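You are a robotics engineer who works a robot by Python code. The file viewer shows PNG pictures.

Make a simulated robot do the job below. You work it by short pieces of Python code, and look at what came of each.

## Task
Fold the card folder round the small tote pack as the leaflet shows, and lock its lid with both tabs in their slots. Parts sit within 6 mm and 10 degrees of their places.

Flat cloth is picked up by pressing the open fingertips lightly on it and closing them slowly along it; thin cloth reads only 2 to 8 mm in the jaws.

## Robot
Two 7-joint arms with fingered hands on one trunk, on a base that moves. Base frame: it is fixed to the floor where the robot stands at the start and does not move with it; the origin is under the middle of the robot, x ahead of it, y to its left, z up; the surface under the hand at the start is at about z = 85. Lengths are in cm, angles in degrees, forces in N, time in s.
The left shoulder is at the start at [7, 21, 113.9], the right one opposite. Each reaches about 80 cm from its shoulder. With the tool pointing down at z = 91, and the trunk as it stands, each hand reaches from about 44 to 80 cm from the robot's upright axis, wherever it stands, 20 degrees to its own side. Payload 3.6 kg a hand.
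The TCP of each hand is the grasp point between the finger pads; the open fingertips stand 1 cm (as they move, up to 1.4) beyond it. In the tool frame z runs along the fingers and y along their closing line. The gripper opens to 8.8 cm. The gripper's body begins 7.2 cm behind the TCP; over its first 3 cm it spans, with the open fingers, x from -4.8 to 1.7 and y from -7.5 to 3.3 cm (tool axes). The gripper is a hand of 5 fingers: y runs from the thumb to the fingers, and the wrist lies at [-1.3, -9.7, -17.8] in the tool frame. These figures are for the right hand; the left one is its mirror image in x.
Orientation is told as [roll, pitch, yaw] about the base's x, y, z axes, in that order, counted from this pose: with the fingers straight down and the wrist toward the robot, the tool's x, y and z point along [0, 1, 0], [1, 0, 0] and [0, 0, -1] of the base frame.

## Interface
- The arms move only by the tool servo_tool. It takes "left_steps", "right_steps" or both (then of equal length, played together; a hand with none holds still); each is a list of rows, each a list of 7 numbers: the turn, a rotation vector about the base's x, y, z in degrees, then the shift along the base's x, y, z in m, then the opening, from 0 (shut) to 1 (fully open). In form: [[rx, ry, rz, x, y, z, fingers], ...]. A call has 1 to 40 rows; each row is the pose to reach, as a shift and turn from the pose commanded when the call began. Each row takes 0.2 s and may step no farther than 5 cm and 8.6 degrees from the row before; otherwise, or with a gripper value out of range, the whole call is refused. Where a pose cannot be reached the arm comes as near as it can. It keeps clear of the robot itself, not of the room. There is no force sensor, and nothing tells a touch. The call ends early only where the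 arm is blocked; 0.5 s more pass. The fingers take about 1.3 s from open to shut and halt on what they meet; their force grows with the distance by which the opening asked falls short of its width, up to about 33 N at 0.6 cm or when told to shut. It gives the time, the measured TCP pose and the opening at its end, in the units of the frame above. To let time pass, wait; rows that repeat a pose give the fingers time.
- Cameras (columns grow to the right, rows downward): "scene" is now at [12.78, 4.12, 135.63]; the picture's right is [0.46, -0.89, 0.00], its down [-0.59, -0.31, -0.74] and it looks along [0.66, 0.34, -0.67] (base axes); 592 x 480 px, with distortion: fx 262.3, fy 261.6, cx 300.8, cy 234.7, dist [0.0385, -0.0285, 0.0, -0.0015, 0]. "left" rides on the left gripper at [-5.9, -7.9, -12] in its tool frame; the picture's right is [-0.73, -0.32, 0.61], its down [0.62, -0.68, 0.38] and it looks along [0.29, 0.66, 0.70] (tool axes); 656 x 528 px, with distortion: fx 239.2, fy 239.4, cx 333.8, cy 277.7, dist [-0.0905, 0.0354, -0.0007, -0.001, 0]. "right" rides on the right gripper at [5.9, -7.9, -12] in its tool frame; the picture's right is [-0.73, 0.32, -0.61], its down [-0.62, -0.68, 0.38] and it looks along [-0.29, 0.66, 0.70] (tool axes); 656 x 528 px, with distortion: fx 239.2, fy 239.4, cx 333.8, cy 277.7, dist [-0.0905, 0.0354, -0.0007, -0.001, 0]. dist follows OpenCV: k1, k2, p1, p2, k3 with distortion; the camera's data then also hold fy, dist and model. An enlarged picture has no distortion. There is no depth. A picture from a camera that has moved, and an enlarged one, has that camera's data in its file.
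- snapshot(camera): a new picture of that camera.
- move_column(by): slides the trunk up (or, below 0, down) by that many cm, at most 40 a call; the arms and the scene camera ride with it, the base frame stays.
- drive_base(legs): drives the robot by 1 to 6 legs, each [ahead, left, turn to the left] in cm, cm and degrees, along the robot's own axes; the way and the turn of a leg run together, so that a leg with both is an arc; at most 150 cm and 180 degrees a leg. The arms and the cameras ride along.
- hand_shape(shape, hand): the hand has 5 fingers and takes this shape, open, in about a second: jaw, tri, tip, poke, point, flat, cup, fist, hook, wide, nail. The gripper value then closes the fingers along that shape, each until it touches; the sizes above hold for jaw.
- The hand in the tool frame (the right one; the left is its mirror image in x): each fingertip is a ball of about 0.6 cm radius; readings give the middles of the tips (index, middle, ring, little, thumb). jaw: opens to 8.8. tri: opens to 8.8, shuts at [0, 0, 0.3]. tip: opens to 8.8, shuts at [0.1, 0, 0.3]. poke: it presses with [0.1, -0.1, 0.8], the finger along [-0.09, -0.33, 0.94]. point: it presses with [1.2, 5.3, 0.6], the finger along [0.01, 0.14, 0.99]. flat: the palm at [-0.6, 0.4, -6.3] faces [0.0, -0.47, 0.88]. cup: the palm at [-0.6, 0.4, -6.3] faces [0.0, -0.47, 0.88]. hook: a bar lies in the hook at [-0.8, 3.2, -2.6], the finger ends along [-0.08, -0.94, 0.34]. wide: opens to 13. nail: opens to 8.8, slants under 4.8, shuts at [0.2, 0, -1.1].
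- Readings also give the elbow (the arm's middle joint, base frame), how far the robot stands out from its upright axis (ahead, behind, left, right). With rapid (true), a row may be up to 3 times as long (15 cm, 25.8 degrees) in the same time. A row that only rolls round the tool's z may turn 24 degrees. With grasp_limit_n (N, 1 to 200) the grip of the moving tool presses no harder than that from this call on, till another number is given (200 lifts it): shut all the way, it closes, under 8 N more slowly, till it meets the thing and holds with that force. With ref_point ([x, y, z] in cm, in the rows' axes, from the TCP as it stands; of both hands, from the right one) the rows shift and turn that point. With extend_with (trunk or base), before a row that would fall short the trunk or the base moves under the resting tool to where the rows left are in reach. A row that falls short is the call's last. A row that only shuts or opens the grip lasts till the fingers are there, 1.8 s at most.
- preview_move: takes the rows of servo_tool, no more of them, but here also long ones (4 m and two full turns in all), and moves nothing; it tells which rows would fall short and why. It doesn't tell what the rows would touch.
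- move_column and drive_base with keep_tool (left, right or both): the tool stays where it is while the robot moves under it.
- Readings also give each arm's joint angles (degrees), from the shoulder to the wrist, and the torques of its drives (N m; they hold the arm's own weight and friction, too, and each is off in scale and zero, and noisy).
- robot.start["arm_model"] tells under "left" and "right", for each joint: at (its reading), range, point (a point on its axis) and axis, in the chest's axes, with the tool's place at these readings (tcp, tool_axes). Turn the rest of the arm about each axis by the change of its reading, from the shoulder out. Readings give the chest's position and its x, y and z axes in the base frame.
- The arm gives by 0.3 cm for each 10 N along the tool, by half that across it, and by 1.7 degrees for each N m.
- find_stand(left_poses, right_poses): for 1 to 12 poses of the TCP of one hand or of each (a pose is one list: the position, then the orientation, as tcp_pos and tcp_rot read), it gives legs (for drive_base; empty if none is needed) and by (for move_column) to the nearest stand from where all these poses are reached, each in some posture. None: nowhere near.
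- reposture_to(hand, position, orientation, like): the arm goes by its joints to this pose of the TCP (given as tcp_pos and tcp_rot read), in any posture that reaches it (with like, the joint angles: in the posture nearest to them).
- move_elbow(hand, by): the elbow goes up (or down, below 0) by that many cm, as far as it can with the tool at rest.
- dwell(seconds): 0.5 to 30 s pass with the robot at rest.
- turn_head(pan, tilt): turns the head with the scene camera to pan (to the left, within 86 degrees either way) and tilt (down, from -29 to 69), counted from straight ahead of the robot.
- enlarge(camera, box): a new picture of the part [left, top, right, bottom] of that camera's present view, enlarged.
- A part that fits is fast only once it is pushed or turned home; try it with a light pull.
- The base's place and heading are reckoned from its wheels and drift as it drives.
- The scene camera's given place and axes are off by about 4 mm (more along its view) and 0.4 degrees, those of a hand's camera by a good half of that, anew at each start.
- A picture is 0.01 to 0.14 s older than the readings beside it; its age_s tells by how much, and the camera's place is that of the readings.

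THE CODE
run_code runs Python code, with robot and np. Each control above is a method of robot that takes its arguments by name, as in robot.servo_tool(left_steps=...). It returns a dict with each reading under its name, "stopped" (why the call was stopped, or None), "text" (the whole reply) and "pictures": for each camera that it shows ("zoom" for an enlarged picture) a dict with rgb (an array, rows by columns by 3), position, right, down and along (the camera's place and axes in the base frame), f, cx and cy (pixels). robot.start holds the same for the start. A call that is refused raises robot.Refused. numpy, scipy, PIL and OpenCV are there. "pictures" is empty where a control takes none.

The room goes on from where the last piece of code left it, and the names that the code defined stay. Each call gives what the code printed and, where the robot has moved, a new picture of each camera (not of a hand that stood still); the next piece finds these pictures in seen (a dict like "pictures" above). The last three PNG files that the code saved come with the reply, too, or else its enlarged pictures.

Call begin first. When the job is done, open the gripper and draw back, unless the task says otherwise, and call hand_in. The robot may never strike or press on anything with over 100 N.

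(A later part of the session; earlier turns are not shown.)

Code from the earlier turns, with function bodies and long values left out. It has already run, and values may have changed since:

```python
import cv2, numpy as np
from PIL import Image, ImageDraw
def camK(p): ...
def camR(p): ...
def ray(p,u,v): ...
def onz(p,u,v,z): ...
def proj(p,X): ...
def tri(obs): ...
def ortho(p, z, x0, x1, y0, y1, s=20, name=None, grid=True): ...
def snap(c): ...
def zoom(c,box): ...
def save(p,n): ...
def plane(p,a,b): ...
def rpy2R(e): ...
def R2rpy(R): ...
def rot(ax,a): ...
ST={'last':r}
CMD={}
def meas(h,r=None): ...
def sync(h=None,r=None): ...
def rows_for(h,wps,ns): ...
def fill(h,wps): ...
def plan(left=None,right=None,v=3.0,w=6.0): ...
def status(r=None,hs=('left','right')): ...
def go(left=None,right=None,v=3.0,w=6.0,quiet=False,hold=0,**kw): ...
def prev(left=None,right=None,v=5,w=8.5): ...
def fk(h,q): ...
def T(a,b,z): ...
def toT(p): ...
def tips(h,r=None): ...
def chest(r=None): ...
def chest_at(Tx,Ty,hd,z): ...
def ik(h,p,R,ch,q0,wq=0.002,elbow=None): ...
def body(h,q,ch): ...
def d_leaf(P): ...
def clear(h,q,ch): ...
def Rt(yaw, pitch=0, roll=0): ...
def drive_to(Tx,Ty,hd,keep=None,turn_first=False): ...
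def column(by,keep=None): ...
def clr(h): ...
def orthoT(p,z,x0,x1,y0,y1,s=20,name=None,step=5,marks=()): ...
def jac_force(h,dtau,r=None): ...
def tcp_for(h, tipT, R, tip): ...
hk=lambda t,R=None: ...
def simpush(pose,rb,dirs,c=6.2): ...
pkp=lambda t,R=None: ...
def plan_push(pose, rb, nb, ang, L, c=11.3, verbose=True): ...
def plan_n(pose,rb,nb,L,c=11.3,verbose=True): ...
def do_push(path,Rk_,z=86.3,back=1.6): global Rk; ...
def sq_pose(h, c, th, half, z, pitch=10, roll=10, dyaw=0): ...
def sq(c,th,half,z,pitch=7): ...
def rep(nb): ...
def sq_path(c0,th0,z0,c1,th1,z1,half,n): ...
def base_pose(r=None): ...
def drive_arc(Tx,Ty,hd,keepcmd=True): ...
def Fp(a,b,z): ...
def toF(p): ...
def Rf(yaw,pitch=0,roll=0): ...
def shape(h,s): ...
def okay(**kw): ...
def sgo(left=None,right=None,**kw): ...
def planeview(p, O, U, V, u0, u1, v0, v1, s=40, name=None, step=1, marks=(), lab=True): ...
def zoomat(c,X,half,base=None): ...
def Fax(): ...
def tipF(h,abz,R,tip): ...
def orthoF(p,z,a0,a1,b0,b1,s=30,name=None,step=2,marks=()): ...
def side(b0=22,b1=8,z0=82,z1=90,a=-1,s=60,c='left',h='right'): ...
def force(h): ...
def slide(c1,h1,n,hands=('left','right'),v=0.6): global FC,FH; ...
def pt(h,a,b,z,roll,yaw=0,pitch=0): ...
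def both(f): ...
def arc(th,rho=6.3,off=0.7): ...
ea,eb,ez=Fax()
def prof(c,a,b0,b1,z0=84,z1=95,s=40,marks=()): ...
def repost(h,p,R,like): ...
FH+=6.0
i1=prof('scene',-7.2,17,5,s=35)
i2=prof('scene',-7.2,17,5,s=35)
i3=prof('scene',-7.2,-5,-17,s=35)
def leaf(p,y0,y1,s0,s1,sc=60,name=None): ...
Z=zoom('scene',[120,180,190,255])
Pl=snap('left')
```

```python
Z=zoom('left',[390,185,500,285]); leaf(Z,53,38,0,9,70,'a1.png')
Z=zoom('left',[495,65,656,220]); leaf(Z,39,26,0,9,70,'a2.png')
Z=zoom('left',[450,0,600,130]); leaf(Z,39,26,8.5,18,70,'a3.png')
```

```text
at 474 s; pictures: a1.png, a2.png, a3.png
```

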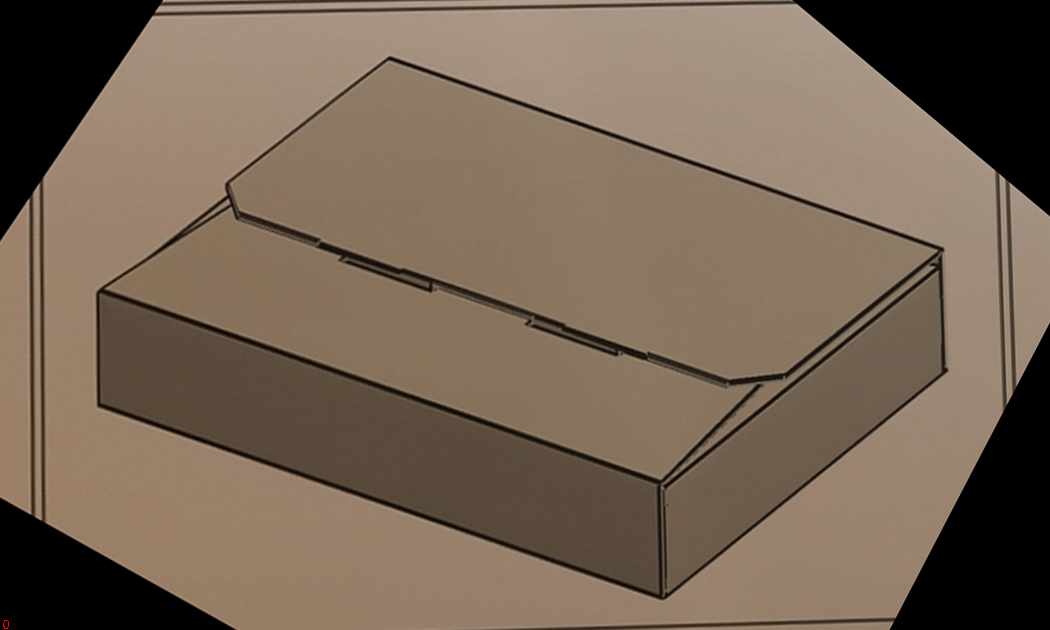

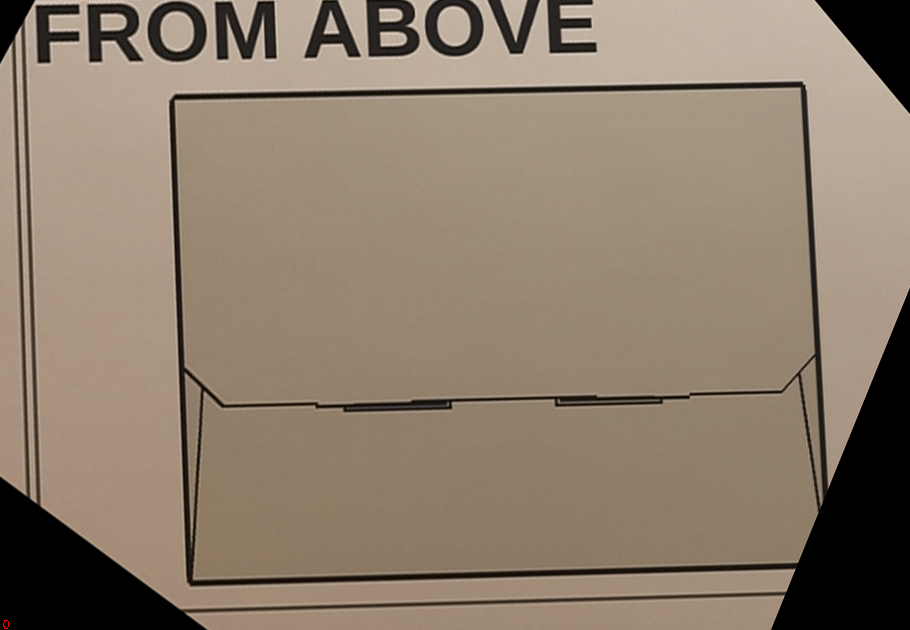

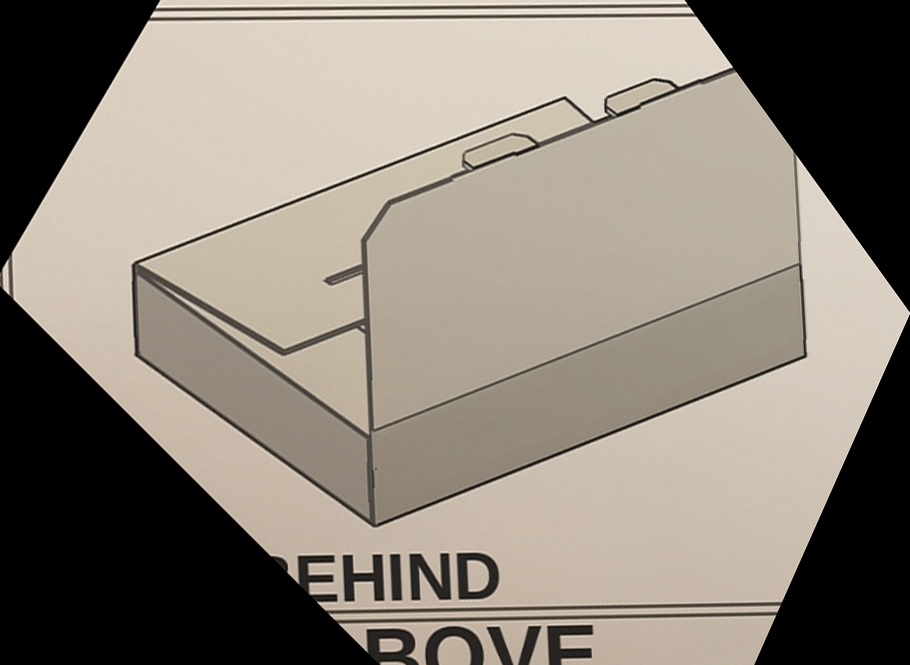

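```python
sgo(left=[(T(30,36,100),Rt(15,15,-15)),pt('left',-3,22,97,35),pt('left',0,15,93,35)],right=[(CMD['right'][0]+[0,0,2],),(Fp(0,-4,100),Rf(20,0,10)),(Fp(-3,-18,101),Rf(5,0,25))],v=2.5)
shape('right','point')
def sidept(w,ph,rho=3.0,off=0.68):
    w=np.radians(w);ph=np.radians(ph)
    return 9.95+3.6*np.cos(w)+rho*np.cos(ph)+off*np.sin(ph), 85.15+3.6*np.sin(w)+rho*np.sin(ph)-off*np.cos(ph)
sgo(**both(lambda h:[pt(h,0,15,93,35),pt(h,0,13,91.6,35)]),v=2)
seq=[(76,88,35),(84,98,35),(92,108,33),(97,120,30),(99,135,27),(99,150,23),(99,165,20),(99,178,17),(98,187,15)]
print([np.round(sidept(w,p),2) for w,p,_ in seq])
sgo(**both(lambda h:[pt(h,0,*sidept(w,p),ro) for w,p,ro in seq]),v=0.5)
print(toF(tips('left'))[0],toF(tips('right'))[0])
save(zoomat('scene',Fp(0,0,87),15),'a1.png')
```

```text
left pos [36.71 17.45 92.42] rot [-35.0, 0.1, 24.8] gap 0.0 err [ 0.11 -0.09  0.06] aerr [-0.04  0.09 -0.1 ] 
    elbow [-2.73, 35.22, 99.31] q [11.3, 51.2, -25.7, 131.1, 38.9, -59.6, 68.2]
right pos [ 53.12 -12.19 101.03] rot [24.8, 0.0, 29.9] gap 5.19 err [0.16 0.06 0.03] aerr [-0.17 -0.1  -0.  ] 
    elbow [34.36, -50.05, 117.39] q [82.7, 68.9, -85.6, 115.8, 79.9, -45.7, 47.1]
left pos [37.67 15.58 91.02] rot [-35.0, 0.1, 24.8] gap 0.0 err [ 0.23 -0.15  0.06] aerr [-0.04  0.09 -0.1 ] 
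    elbow [-1.61, 33.73, 97.92] q [12.1, 46.7, -28.9, 129.8, 34.2, -61.0, 68.6]
right pos [49.1  -9.57 90.93] rot [34.9, -0.2, 24.8] gap 0.01 err [-0.15 -0.05  0.  ] aerr [-0.01 -0.22 -0.1 ] 
    elbow [33.63, -49.7, 112.95] q [66.1, 67.1, -89.6, 118.1, 53.9, -27.9, 71.3]
[array([11.61, 91.62]), array([10.58, 91.8 ]), array([ 9.54, 91.81]), array([ 8.6 , 91.66]), array([ 7.75, 91.31]), array([ 7.13, 90.79]), array([ 6.67, 90.14]), array([ 6.41, 89.49]), array([ 6.39, 89.02])]
left pos [40.3   9.74 88.9 ] rot [-15.1, -0.1, 24.7] gap 8.06 err [ 0.14 -0.14  0.16] aerr [-0.05 -0.13 -0.2 ] 
    elbow [11.2, 34.13, 102.63] q [48.0, 39.6, -71.0, 124.7, 23.1, -81.2, 87.6]
right pos [46.58 -3.8  88.8 ] rot [15.0, -0.3, 24.9] gap 0.01 err [ 0.04 -0.13  0.08] aerr [ 0.13 -0.27  0.  ] 
    elbow [38.62, -41.9, 110.2] q [67.4, 49.6, -90.5, 121.8, 33.7, -59.2, 84.6]
[-0.01  6.08 89.2 ] [ 0.09 -6.42 89.13]
at 489 s; pictures: scene, right, left, a1.png
```

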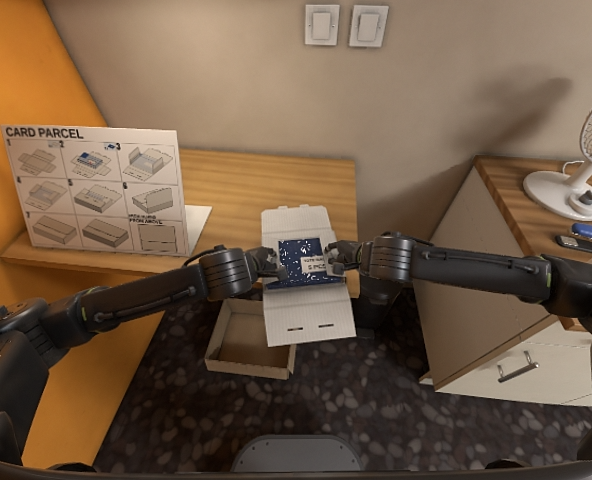

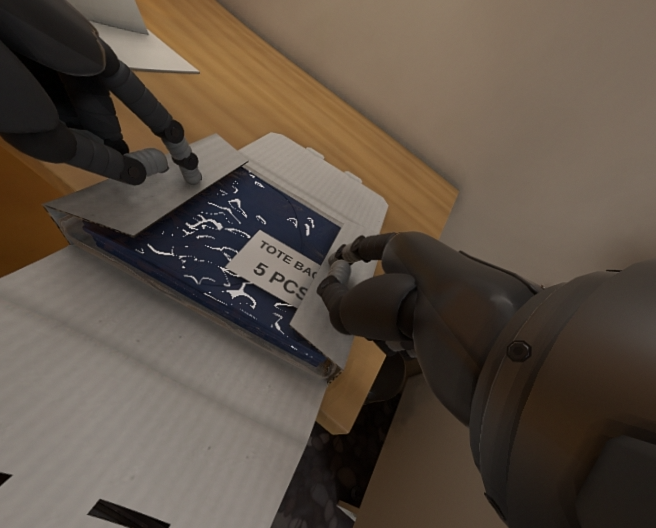

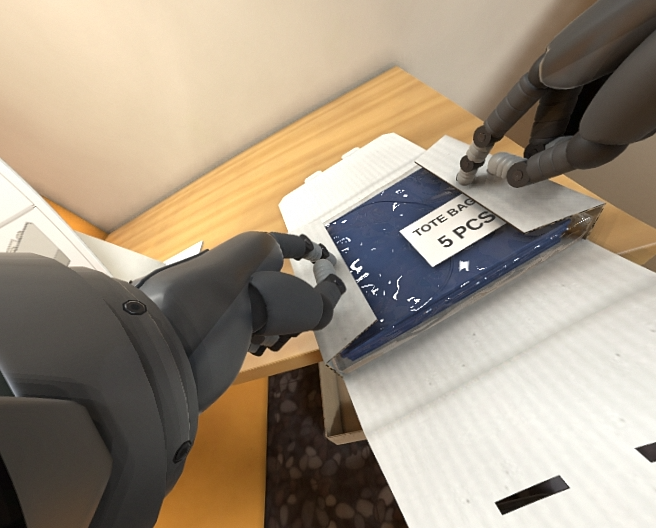

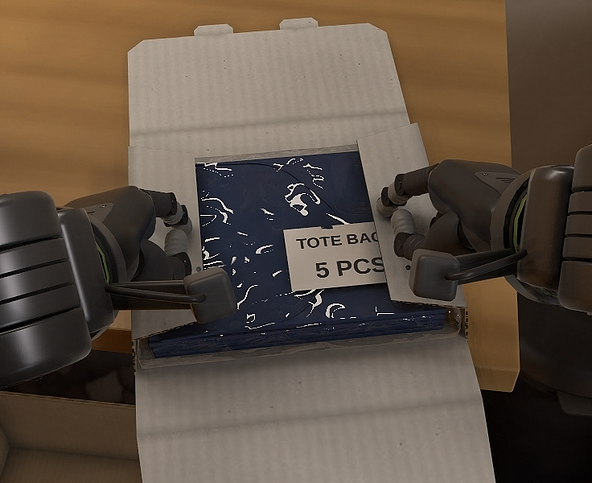

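```python
def sides():
    return np.hstack([prof('right',-7.2,13,3,84,92,45),prof('left',-7.2,-3,-13,84,92,45)])
i1=sides()
go(**both(lambda h:[pt(h,0,6.2,88.6,15)]),v=0.3,quiet=True); print(toF(tips('left'))[0],toF(tips('right'))[0])
r=robot.dwell(seconds=15)
i2=sides()
Image.fromarray(np.vstack([i1,i2])).save('a1.png')
```

```text
[-0.14  5.94 88.82] [ 0.19 -6.47 88.89]
at 505 s; pictures: scene, right, left, a1.png
```

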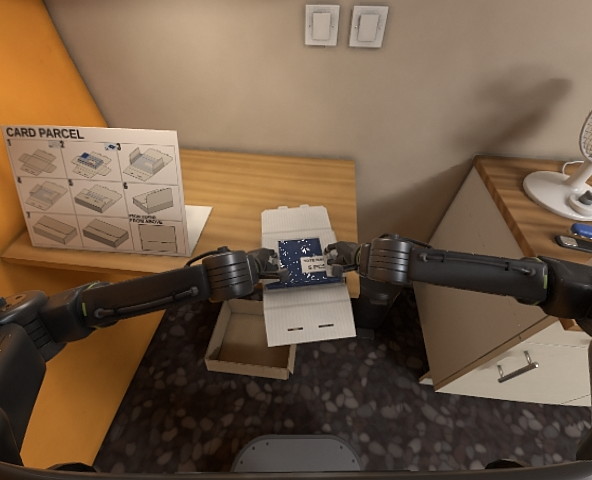

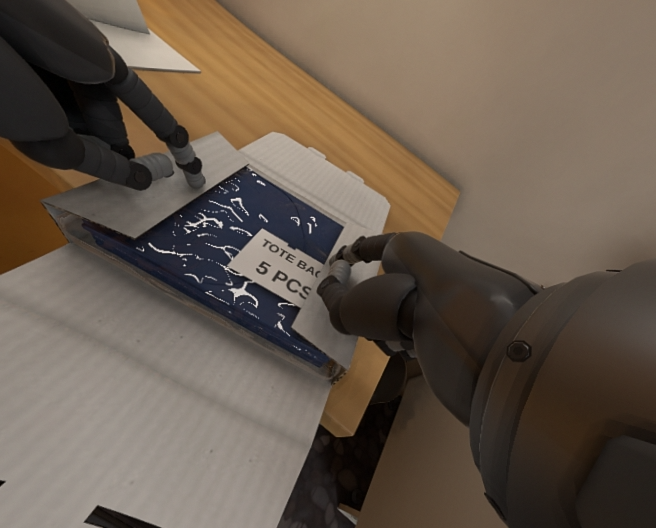

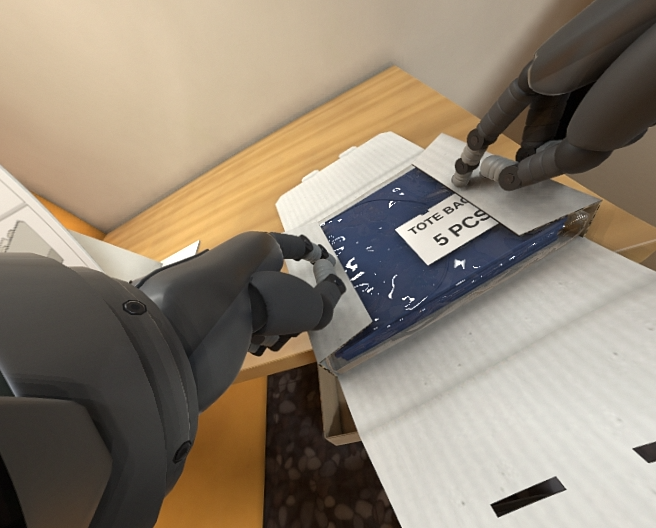

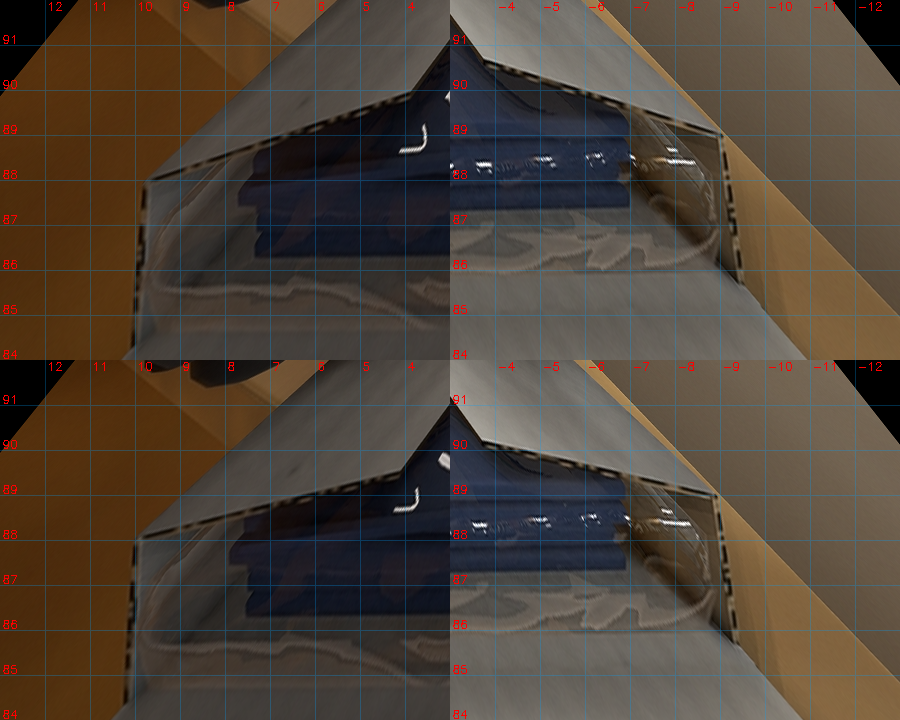

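```python
go(**both(lambda h:[pt(h,0,7.4,88.55,15)]),v=0.25,quiet=True); print(toF(tips('left'))[0],toF(tips('right'))[0])
r=robot.dwell(seconds=15)
i1=prof('scene',-7.2,13,-13,84,93,35)
sgo(**both(lambda h:[pt(h,0,8.2,90.5,17),pt(h,0,9.5,93,20),pt(h,-3,14,98,30)]),v=1.0,quiet=True)
i2=prof('scene',-7.2,13,-13,84,93,35)
Image.fromarray(np.vstack([i1,i2])).save('a1.png')
```

```text
[ 0.01  7.27 88.78] [ 0.06 -7.41 88.69]
at 525 s; pictures: scene, right, left, a1.png
```

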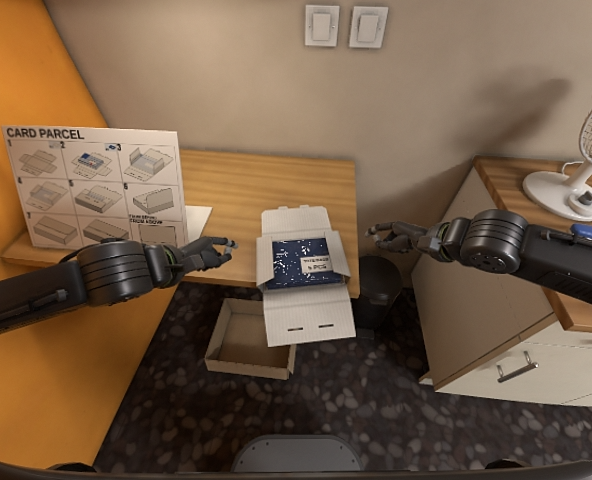

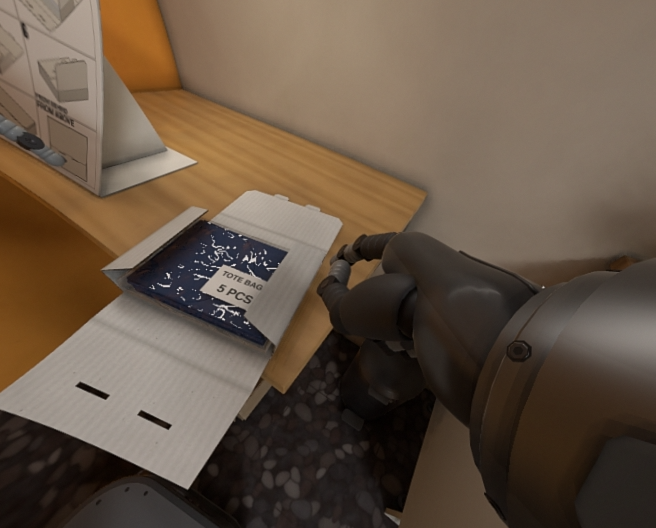

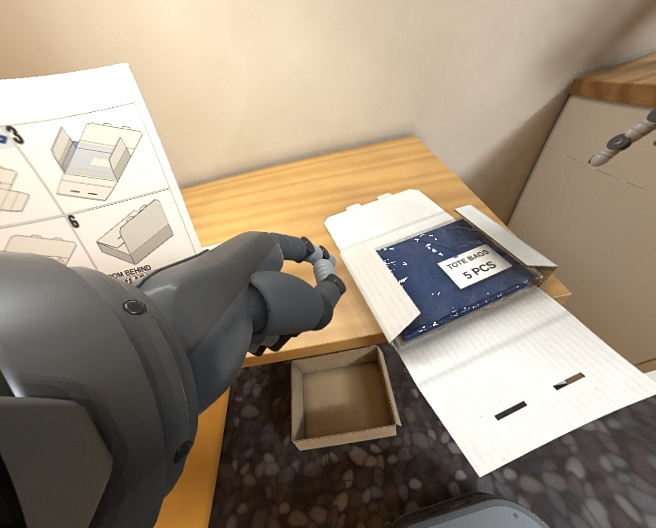

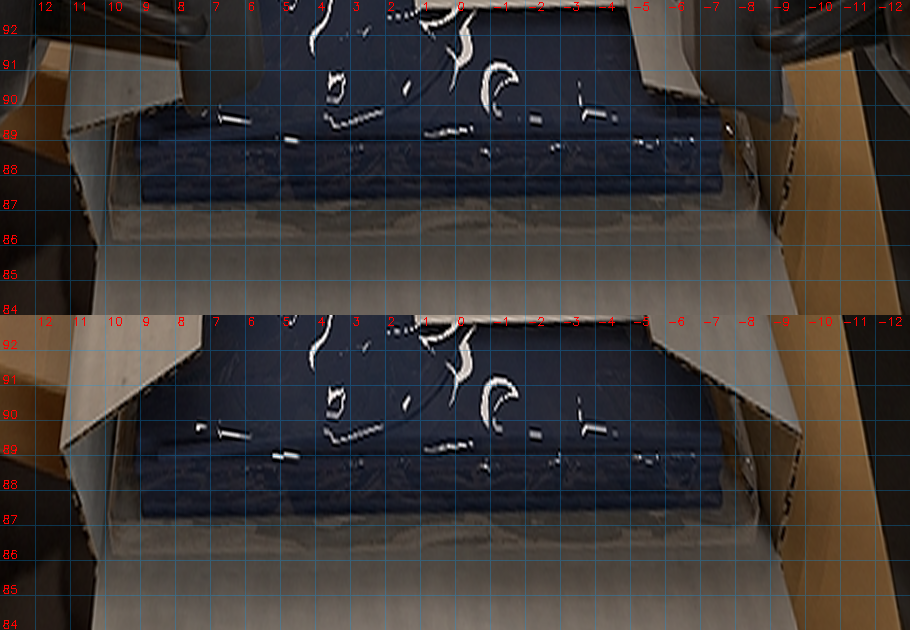

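```python
sgo(left=[pt('left',0,13.5,91,35),pt('left',0,12.2,87.9,35)],right=[pt('right',0,13.5,91,35),pt('right',0,12,86.0,35)],v=2,quiet=True)
go(left=[pt('left',0,11.2,87.9,35)],right=[pt('right',0,10.65,86.0,35)],v=0.4,quiet=True)
go(left=[pt('left',0,9.9,87.9,35)],v=0.25,quiet=True); print(toF(tips('left'))[0],toF(tips('right'))[0])
i1=prof('scene',-7.2,13,-13,84,93,35); Image.fromarray(i1).save('a1.png')
```

```text
[ 0.11  9.78 88.09] [  0.26 -10.84  86.03]
at 530 s; pictures: scene, right, left, a1.png
```

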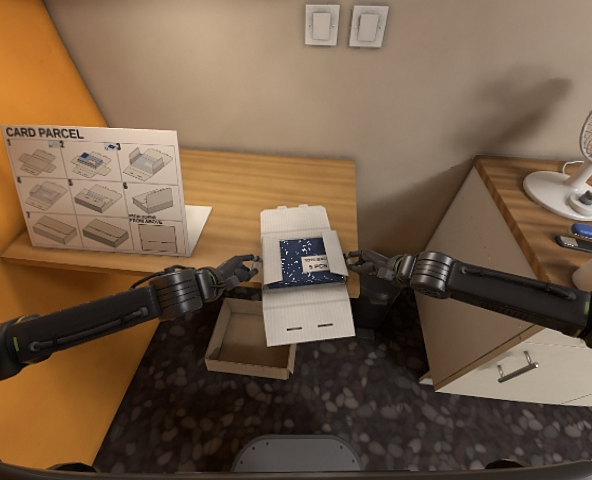

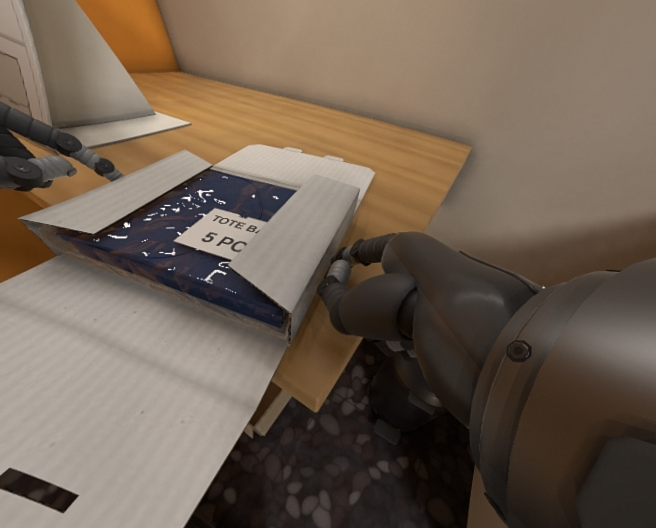

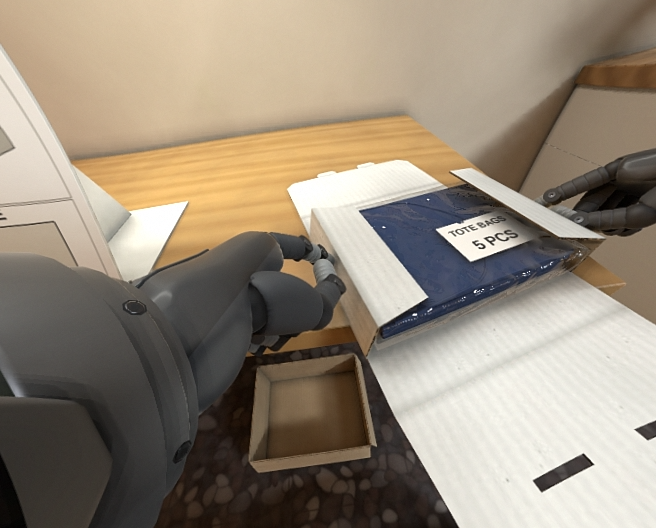

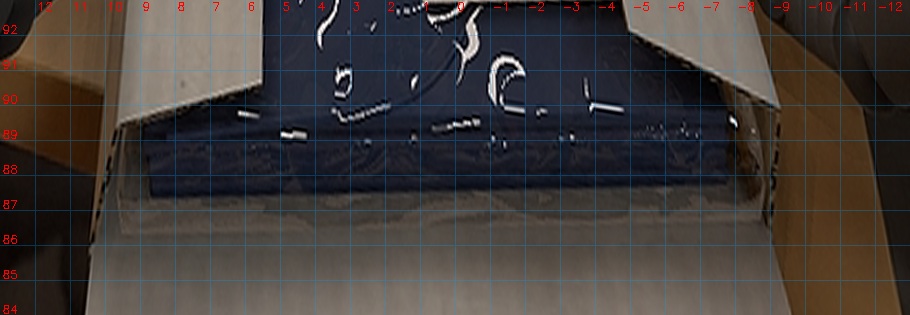

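```python
r=robot.dwell(seconds=15)
go(left=[pt('left',0,10.4,87.9,35)],right=[pt('right',0,11.3,87.9,35)],v=0.5,quiet=True)
go(left=[pt('left',0,10.35,87.9,35)],right=[pt('right',0,9.85,87.9,35)],v=0.25,quiet=True); print(toF(tips('left'))[0],toF(tips('right'))[0])
i1=prof('scene',-7.2,13,-13,84,93,35)
r=robot.dwell(seconds=8)
sgo(**both(lambda h:[pt(h,0,12,88,35),pt(h,0,13,93,35),pt(h,-3,15,98,30)]),v=1.0,quiet=True)
i2=prof('scene',-7.2,13,-13,84,93,35); Image.fromarray(np.vstack([i1,i2])).save('a1.png')
Ps=zoomat('scene',Fp(0,0,85),22); Pl=snap('left'); Pr=snap('right')
Image.fromarray(np.hstack([orthoF(p,85.25,-21,24,-14,14,16) for p in (Pl,Pr,Ps)])).save('o1.png')
```

```text
[ 0.01 10.29 87.85] [  0.44 -10.23  88.11]
at 561 s; pictures: scene, right, left, a1.png, o1.png
```

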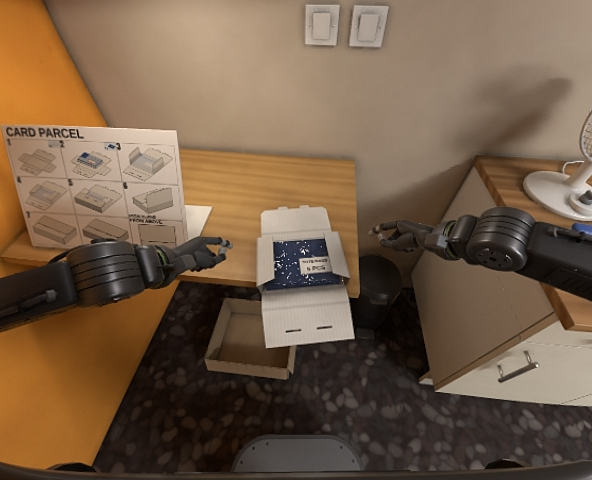

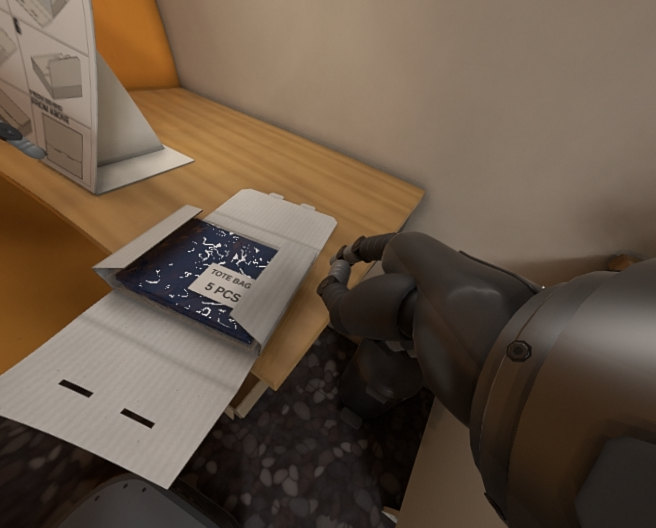

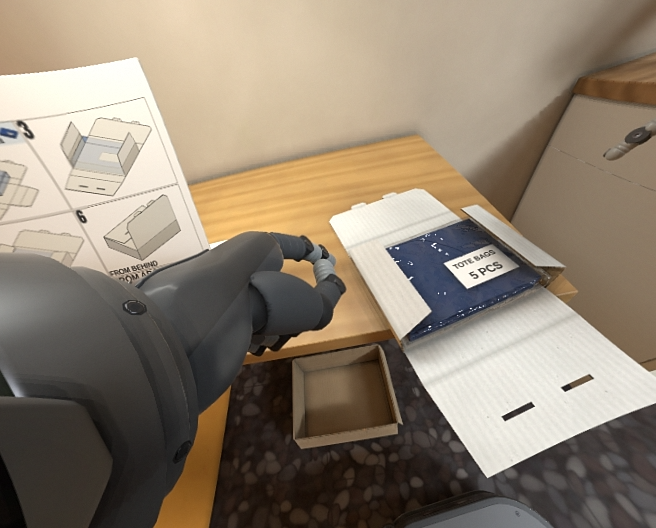

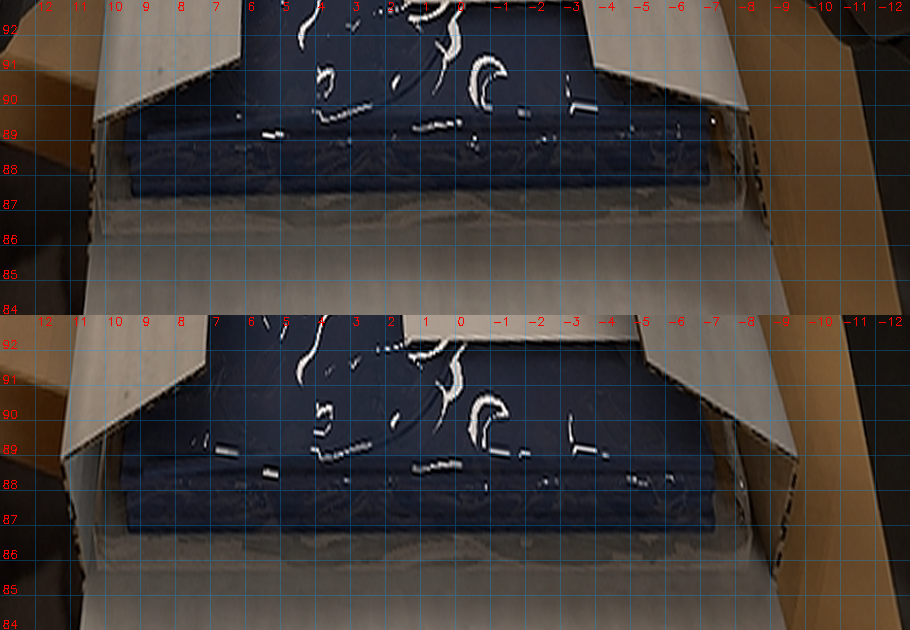

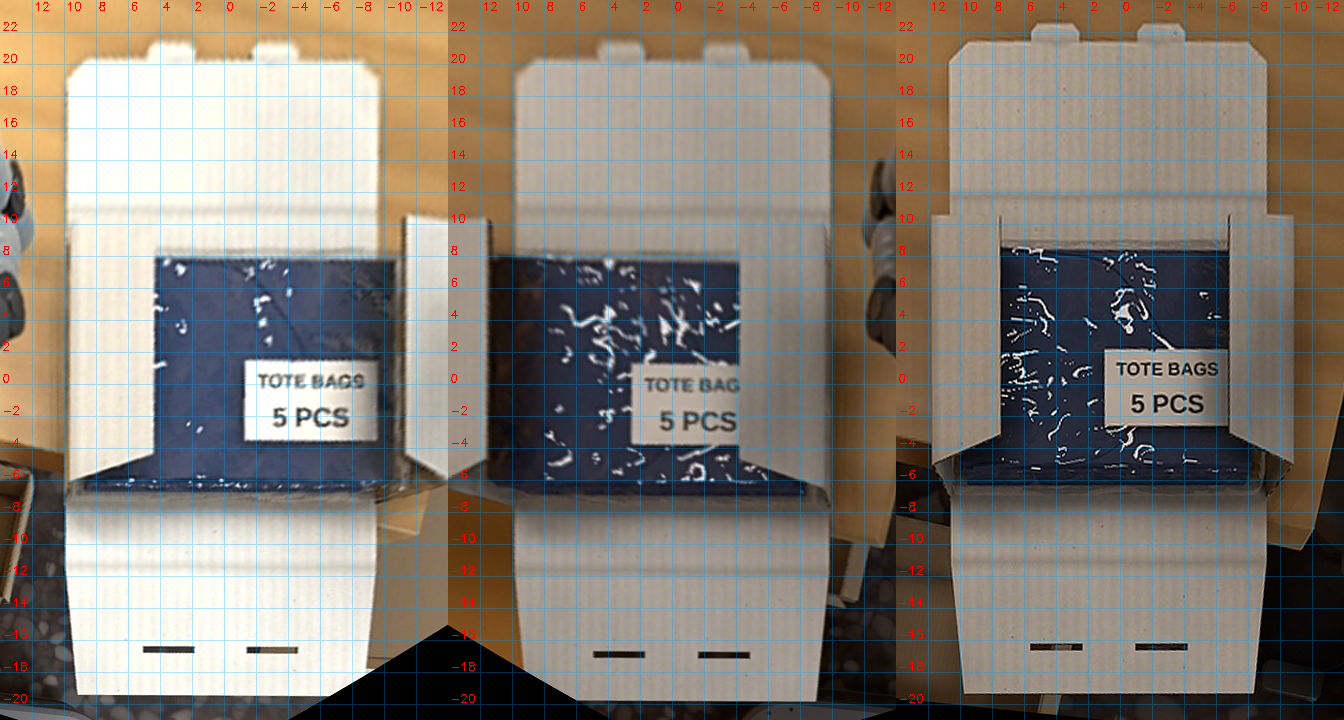

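```python
FC=toT(Fp(-0.45,0.2,0))[:2]
def nearpt(w,ph,rho=6.4,off=0.68):
    w=np.radians(w);ph=np.radians(ph)
    return -(7.25+3.9*np.cos(w)+rho*np.cos(ph)+off*np.sin(ph)), 85.15+3.9*np.sin(w)+rho*np.sin(ph)-off*np.cos(ph)
def npath():
    out=[]
    for w,ph,ro in [(0,0,72),(10,13,72),(20,26,70),(30,38,66),(42,50,62),(55,63,57),(68,77,52),(80,90,46),(90,103,40),(92,118,35),(92,133,30),(92,148,25),(92,163,20),(92,176,18)]:
        a,z_=nearpt(w,ph); out.append(pt('right',a,6.8,z_,ro))
    return out
b=toT(Fp(-56,0,0)); r=drive_to(b[0],b[1],FH,keep='both'); status()
print(okay(left=[(Fp(4,8,98),Rf(-50,0),0.6),(Fp(4.3,0,95),Rf(-65,0)),(Fp(4.3,0,88.6),)]))
print(okay(right=[pt('right',-14,15,94,50),pt('right',-17.5,13,89,72),pt('right',-17.5,12,83.5,72),pt('right',-17.5,6.8,83.5,72)]+npath()))
```

```text
drive None [ -6.56 -17.81   0.  ] 13.100000000000001
left pos [33.92 16.09 97.43] rot [-30.0, 0.0, 24.6] gap 0.01 err [0. 0. 0.] aerr [0. 0. 0.] 
    elbow [-5.88, 33.5, 112.42] q [56.3, 67.4, -66.0, 125.5, 54.7, -48.8, 73.2]
right pos [ 47.49 -12.64  97.53] rot [29.9, -0.1, 24.9] gap 0.0 err [0. 0. 0.] aerr [0. 0. 0.] 
    elbow [35.38, -54.17, 114.92] q [70.6, 68.1, -82.0, 124.7, 54.8, -44.3, 77.1]
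True
True
at 564 s; pictures: scene
```

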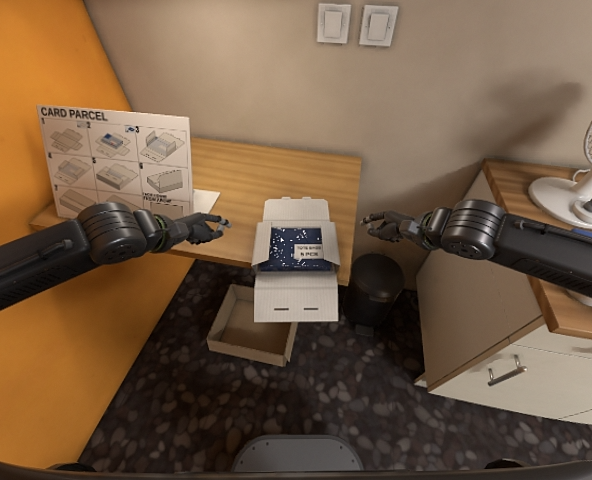

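```python
shape('left','jaw')
sgo(left=[(Fp(4,8,98),Rf(-50,0),0.55),(Fp(4.0,0,95),Rf(-65,0)),(Fp(4.0,0,89.6),)],v=2); print(clr('left'))
t0={h:np.array(ST['last'][h+'_joint torques']) for h in ('left','right')}
for zz in (89.1,88.85,88.65,88.45):
    go(left=[(Fp(4.0,0,zz),)],quiet=True); F=force('left'); print(zz,F,tips('left')[:,2])
    if F[2]>5: break
sgo(right=[pt('right',-14,15,94,50),pt('right',-17.5,13,89,72),pt('right',-17.5,12,83.3,72)],v=2,quiet=True)
sgo(right=[pt('right',-17.5,6.8,83.3,72)],v=1.2)
NP=npath()
sgo(right=NP[:9],v=0.8); print(force('left'))
save(zoomat('scene',Fp(-3,0,89),16),'a1.png')
```

```text
left pos [51.3   7.07 89.52] rot [0.0, 0.0, -40.1] gap 4.81 err [ 0.07  0.06 -0.08] aerr [-0.  0.  0.] 
    elbow [16.38, 21.97, 109.09] q [68.3, 20.3, -74.9, 68.9, 82.2, -54.3, -23.2]
[17.36 38.92 17.66]
89.1 [-1.45  0.22  0.85] [88.74 88.65 89.04 90.02 88.68]
88.85 [ 1.77 -0.6   2.21] [88.66 88.68 88.97 89.95 88.59]
88.65 [ 1.93 -0.45  6.12] [88.65 88.57 88.96 89.94 88.7 ]
right pos [ 30.14 -10.7   82.11] rot [72.2, 0.0, 24.9] gap 0.0 err [ 0.12  0.03 -0.08] aerr [0.18 0.08 0.  ] 
    elbow [17.5, -55.0, 97.23] q [-14.7, 46.4, -35.7, 114.7, -49.3, 7.9, 152.2]
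right pos [40.27 -6.64 94.68] rot [40.2, 0.3, 24.9] gap 0.0 err [ 0.02 -0.07 -0.01] aerr [ 0.06  0.36 -0.  ] 
    elbow [36.97, -50.8, 112.05] q [66.5, 60.1, -89.4, 130.7, 30.3, -41.4, 105.0]
[ 2.06 -1.01  6.23]
at 584 s; pictures: scene, right, left, a1.png
```

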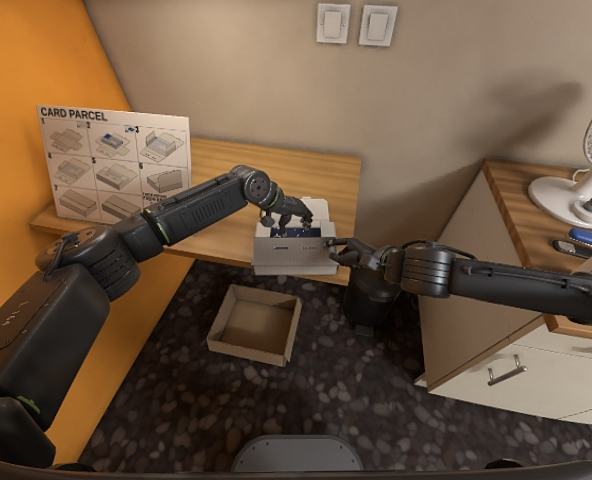

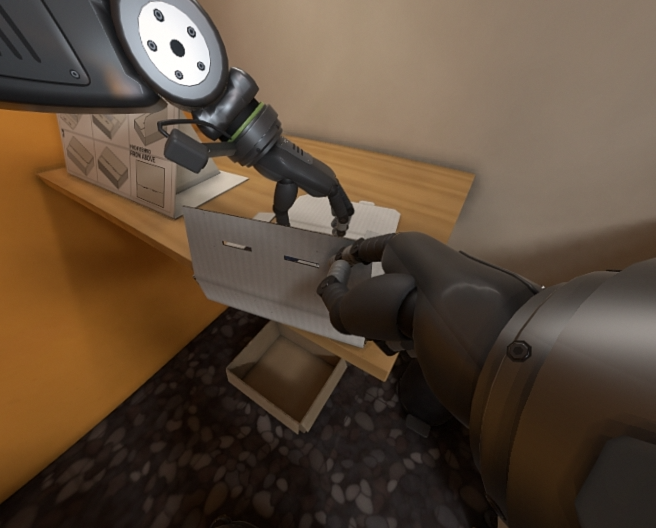

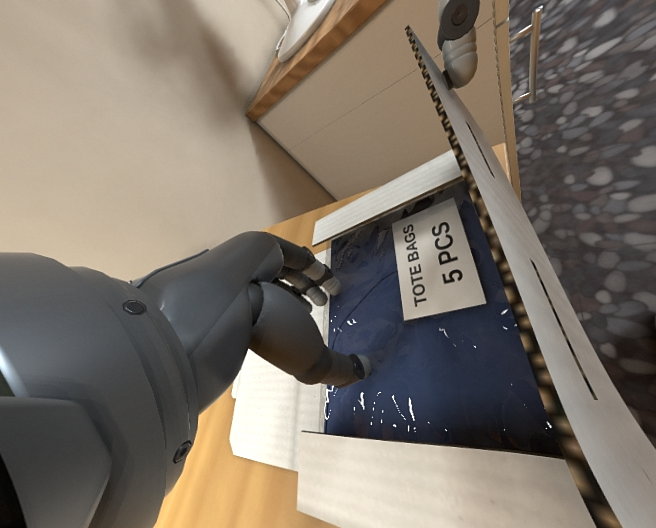

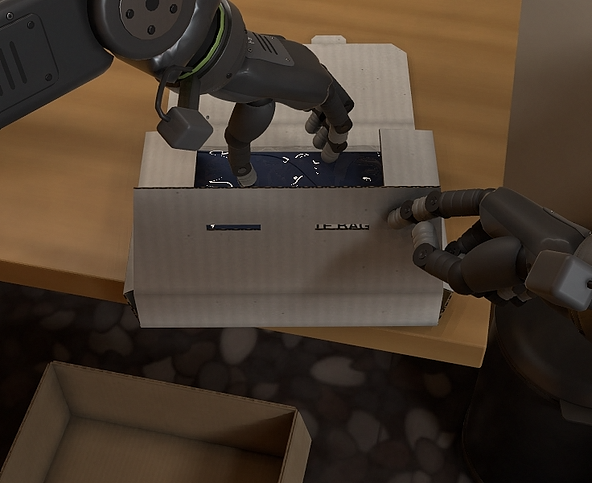

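```python
sgo(right=NP[9:],v=0.6); print(toF(tips('right'))[0],force('left'))
save(zoomat('scene',Fp(-3,0,89),16),'a1.png')
def profA(c,b,a0=-12,a1=12,z0=84,z1=95,s=40,marks=(),flip=False):
    Z=zoomat(c,Fp((a0+a1)/2,b,(z0+z1)/2),max(abs(a0-a1),z1-z0)/2); return planeview(Z,Fp(0,b,0),Fax()[0],ez,*((a1,a0) if flip else (a0,a1)),z0,z1,s,marks=marks)
```

```text
right pos [45.37 -4.36 89.65] rot [18.4, -0.2, 25.1] gap 0.0 err [-0.14  0.01 -0.16] aerr [ 0.45 -0.01  0.2 ] 
    elbow [40.27, -43.26, 112.14] q [73.5, 45.1, -95.6, 116.2, 34.7, -56.9, 93.2]
[-0.51 -6.64 90.13] [ 0.31 -0.89  7.07]
at 587 s; pictures: scene, right, a1.png
```

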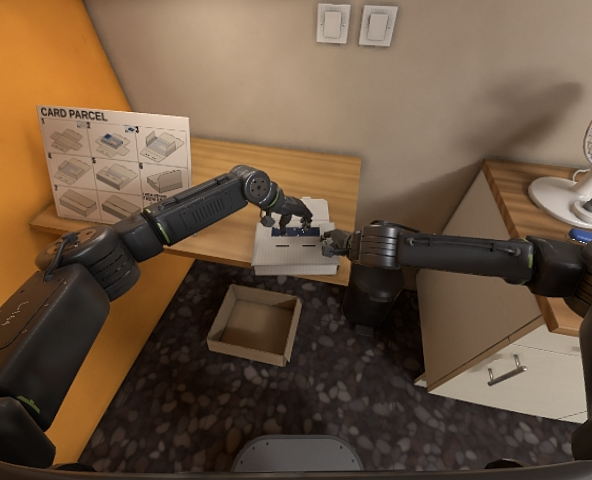

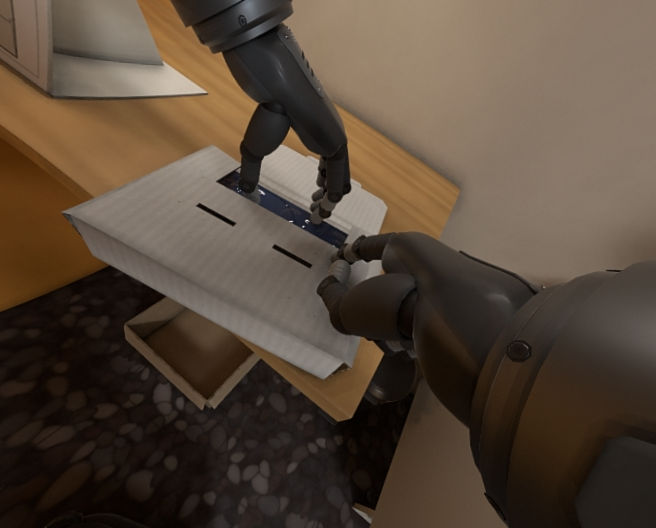

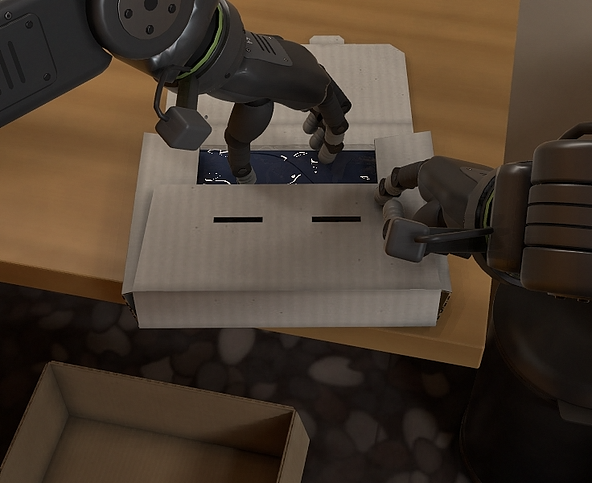

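```python
t0['right']=np.array(ST['last']['right_joint torques'])
for zz in (89.8,89.5,89.25):
    go(right=[pt('right',-0.6,6.8,zz,18)],quiet=True); print(zz,toF(tips('right'))[0],force('right'))
r=robot.dwell(seconds=15); save(zoomat('scene',Fp(-3,0,89),16),'a1.png')
go(right=[pt('right',-2.0,6.8,89.2,18)],v=0.25,quiet=True); print(toF(tips('right'))[0],force('right'))
save(zoomat('scene',Fp(-3,0,89),16),'a2.png')
```

```text
89.8 [-0.55 -6.74 89.66] [ 1.51  1.47 -1.32]
89.5 [-0.82 -6.76 89.51] [ 1.68  1.89 -0.64]
89.25 [-0.56 -6.65 89.44] [-0.65 -0.07  1.11]
[-1.6  -6.81 89.39] [3.82 5.26 0.08]
at 607 s; pictures: scene, right, a1.png, a2.png
```

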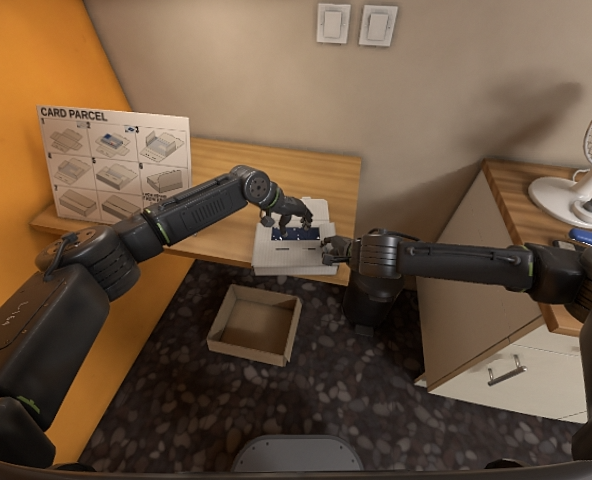

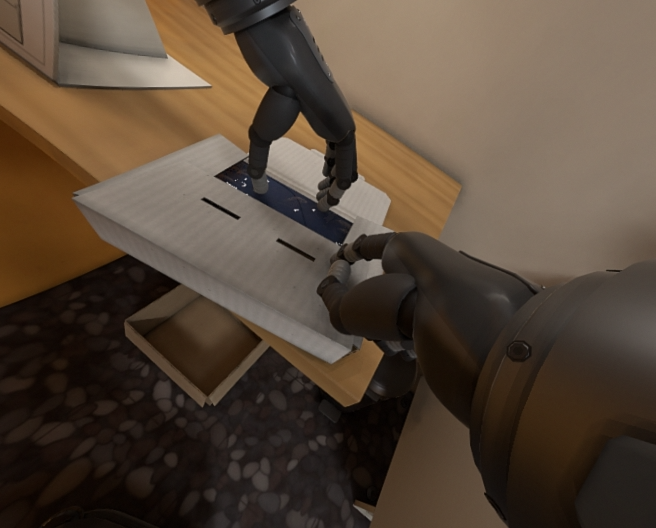

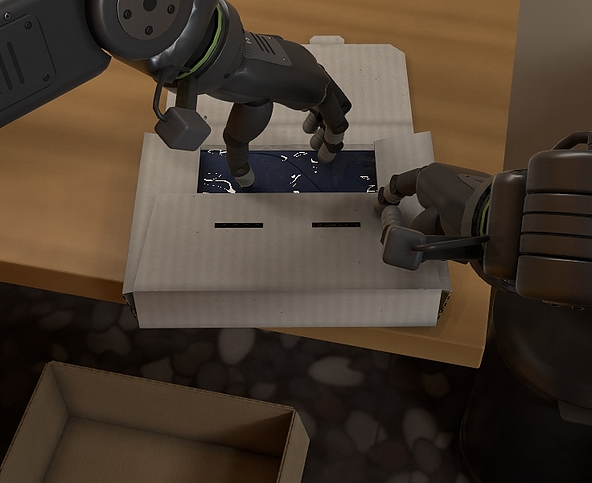

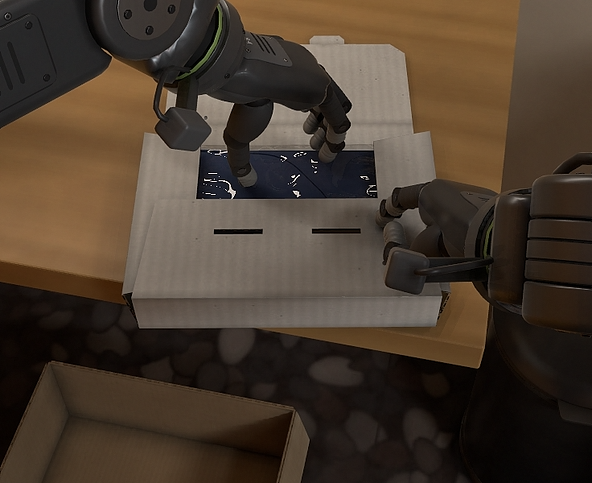

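```python
go(right=[pt('right',-2.0,6.8,88.95,18),pt('right',-2.9,6.8,88.95,18)],v=0.25,quiet=True); print(toF(tips('right'))[0],force('right'))
save(zoomat('scene',Fp(-3,0,89),16),'a1.png')
r=robot.dwell(seconds=15)
sgo(right=[pt('right',-2.8,6.8,90,18),pt('right',-3.5,7,93,18),pt('right',-3,14,96,30)],v=1.0,quiet=True)
go(left=[(CMD['left'][0]+[0,0,1.5],),(Fp(2,8,97),Rf(-50,0))],v=1.5,quiet=True)
print(okay(right=[(Fp(3,-20,92),Rf(75,25,10))]))
sgo(right=[(Fp(3,-20,92),Rf(75,25,10))],v=2)
Image.fromarray(profA('right',-9.9,-12,12,83,95,40)).save('a2.png')
```

```text
[-2.43 -6.66 89.23] [5.5  6.28 3.05]
True
right pos [ 58.82 -11.44  91.81] rot [10.0, -25.0, 100.0] gap 0.01 err [ 0.07  0.11 -0.19] aerr [-0.   0.   0.1] 
    elbow [40.29, -40.4, 109.3] q [64.5, 38.7, -69.6, 50.4, 136.5, -72.0, -81.7]
at 634 s; pictures: scene, right, left, a1.png, a2.png
```

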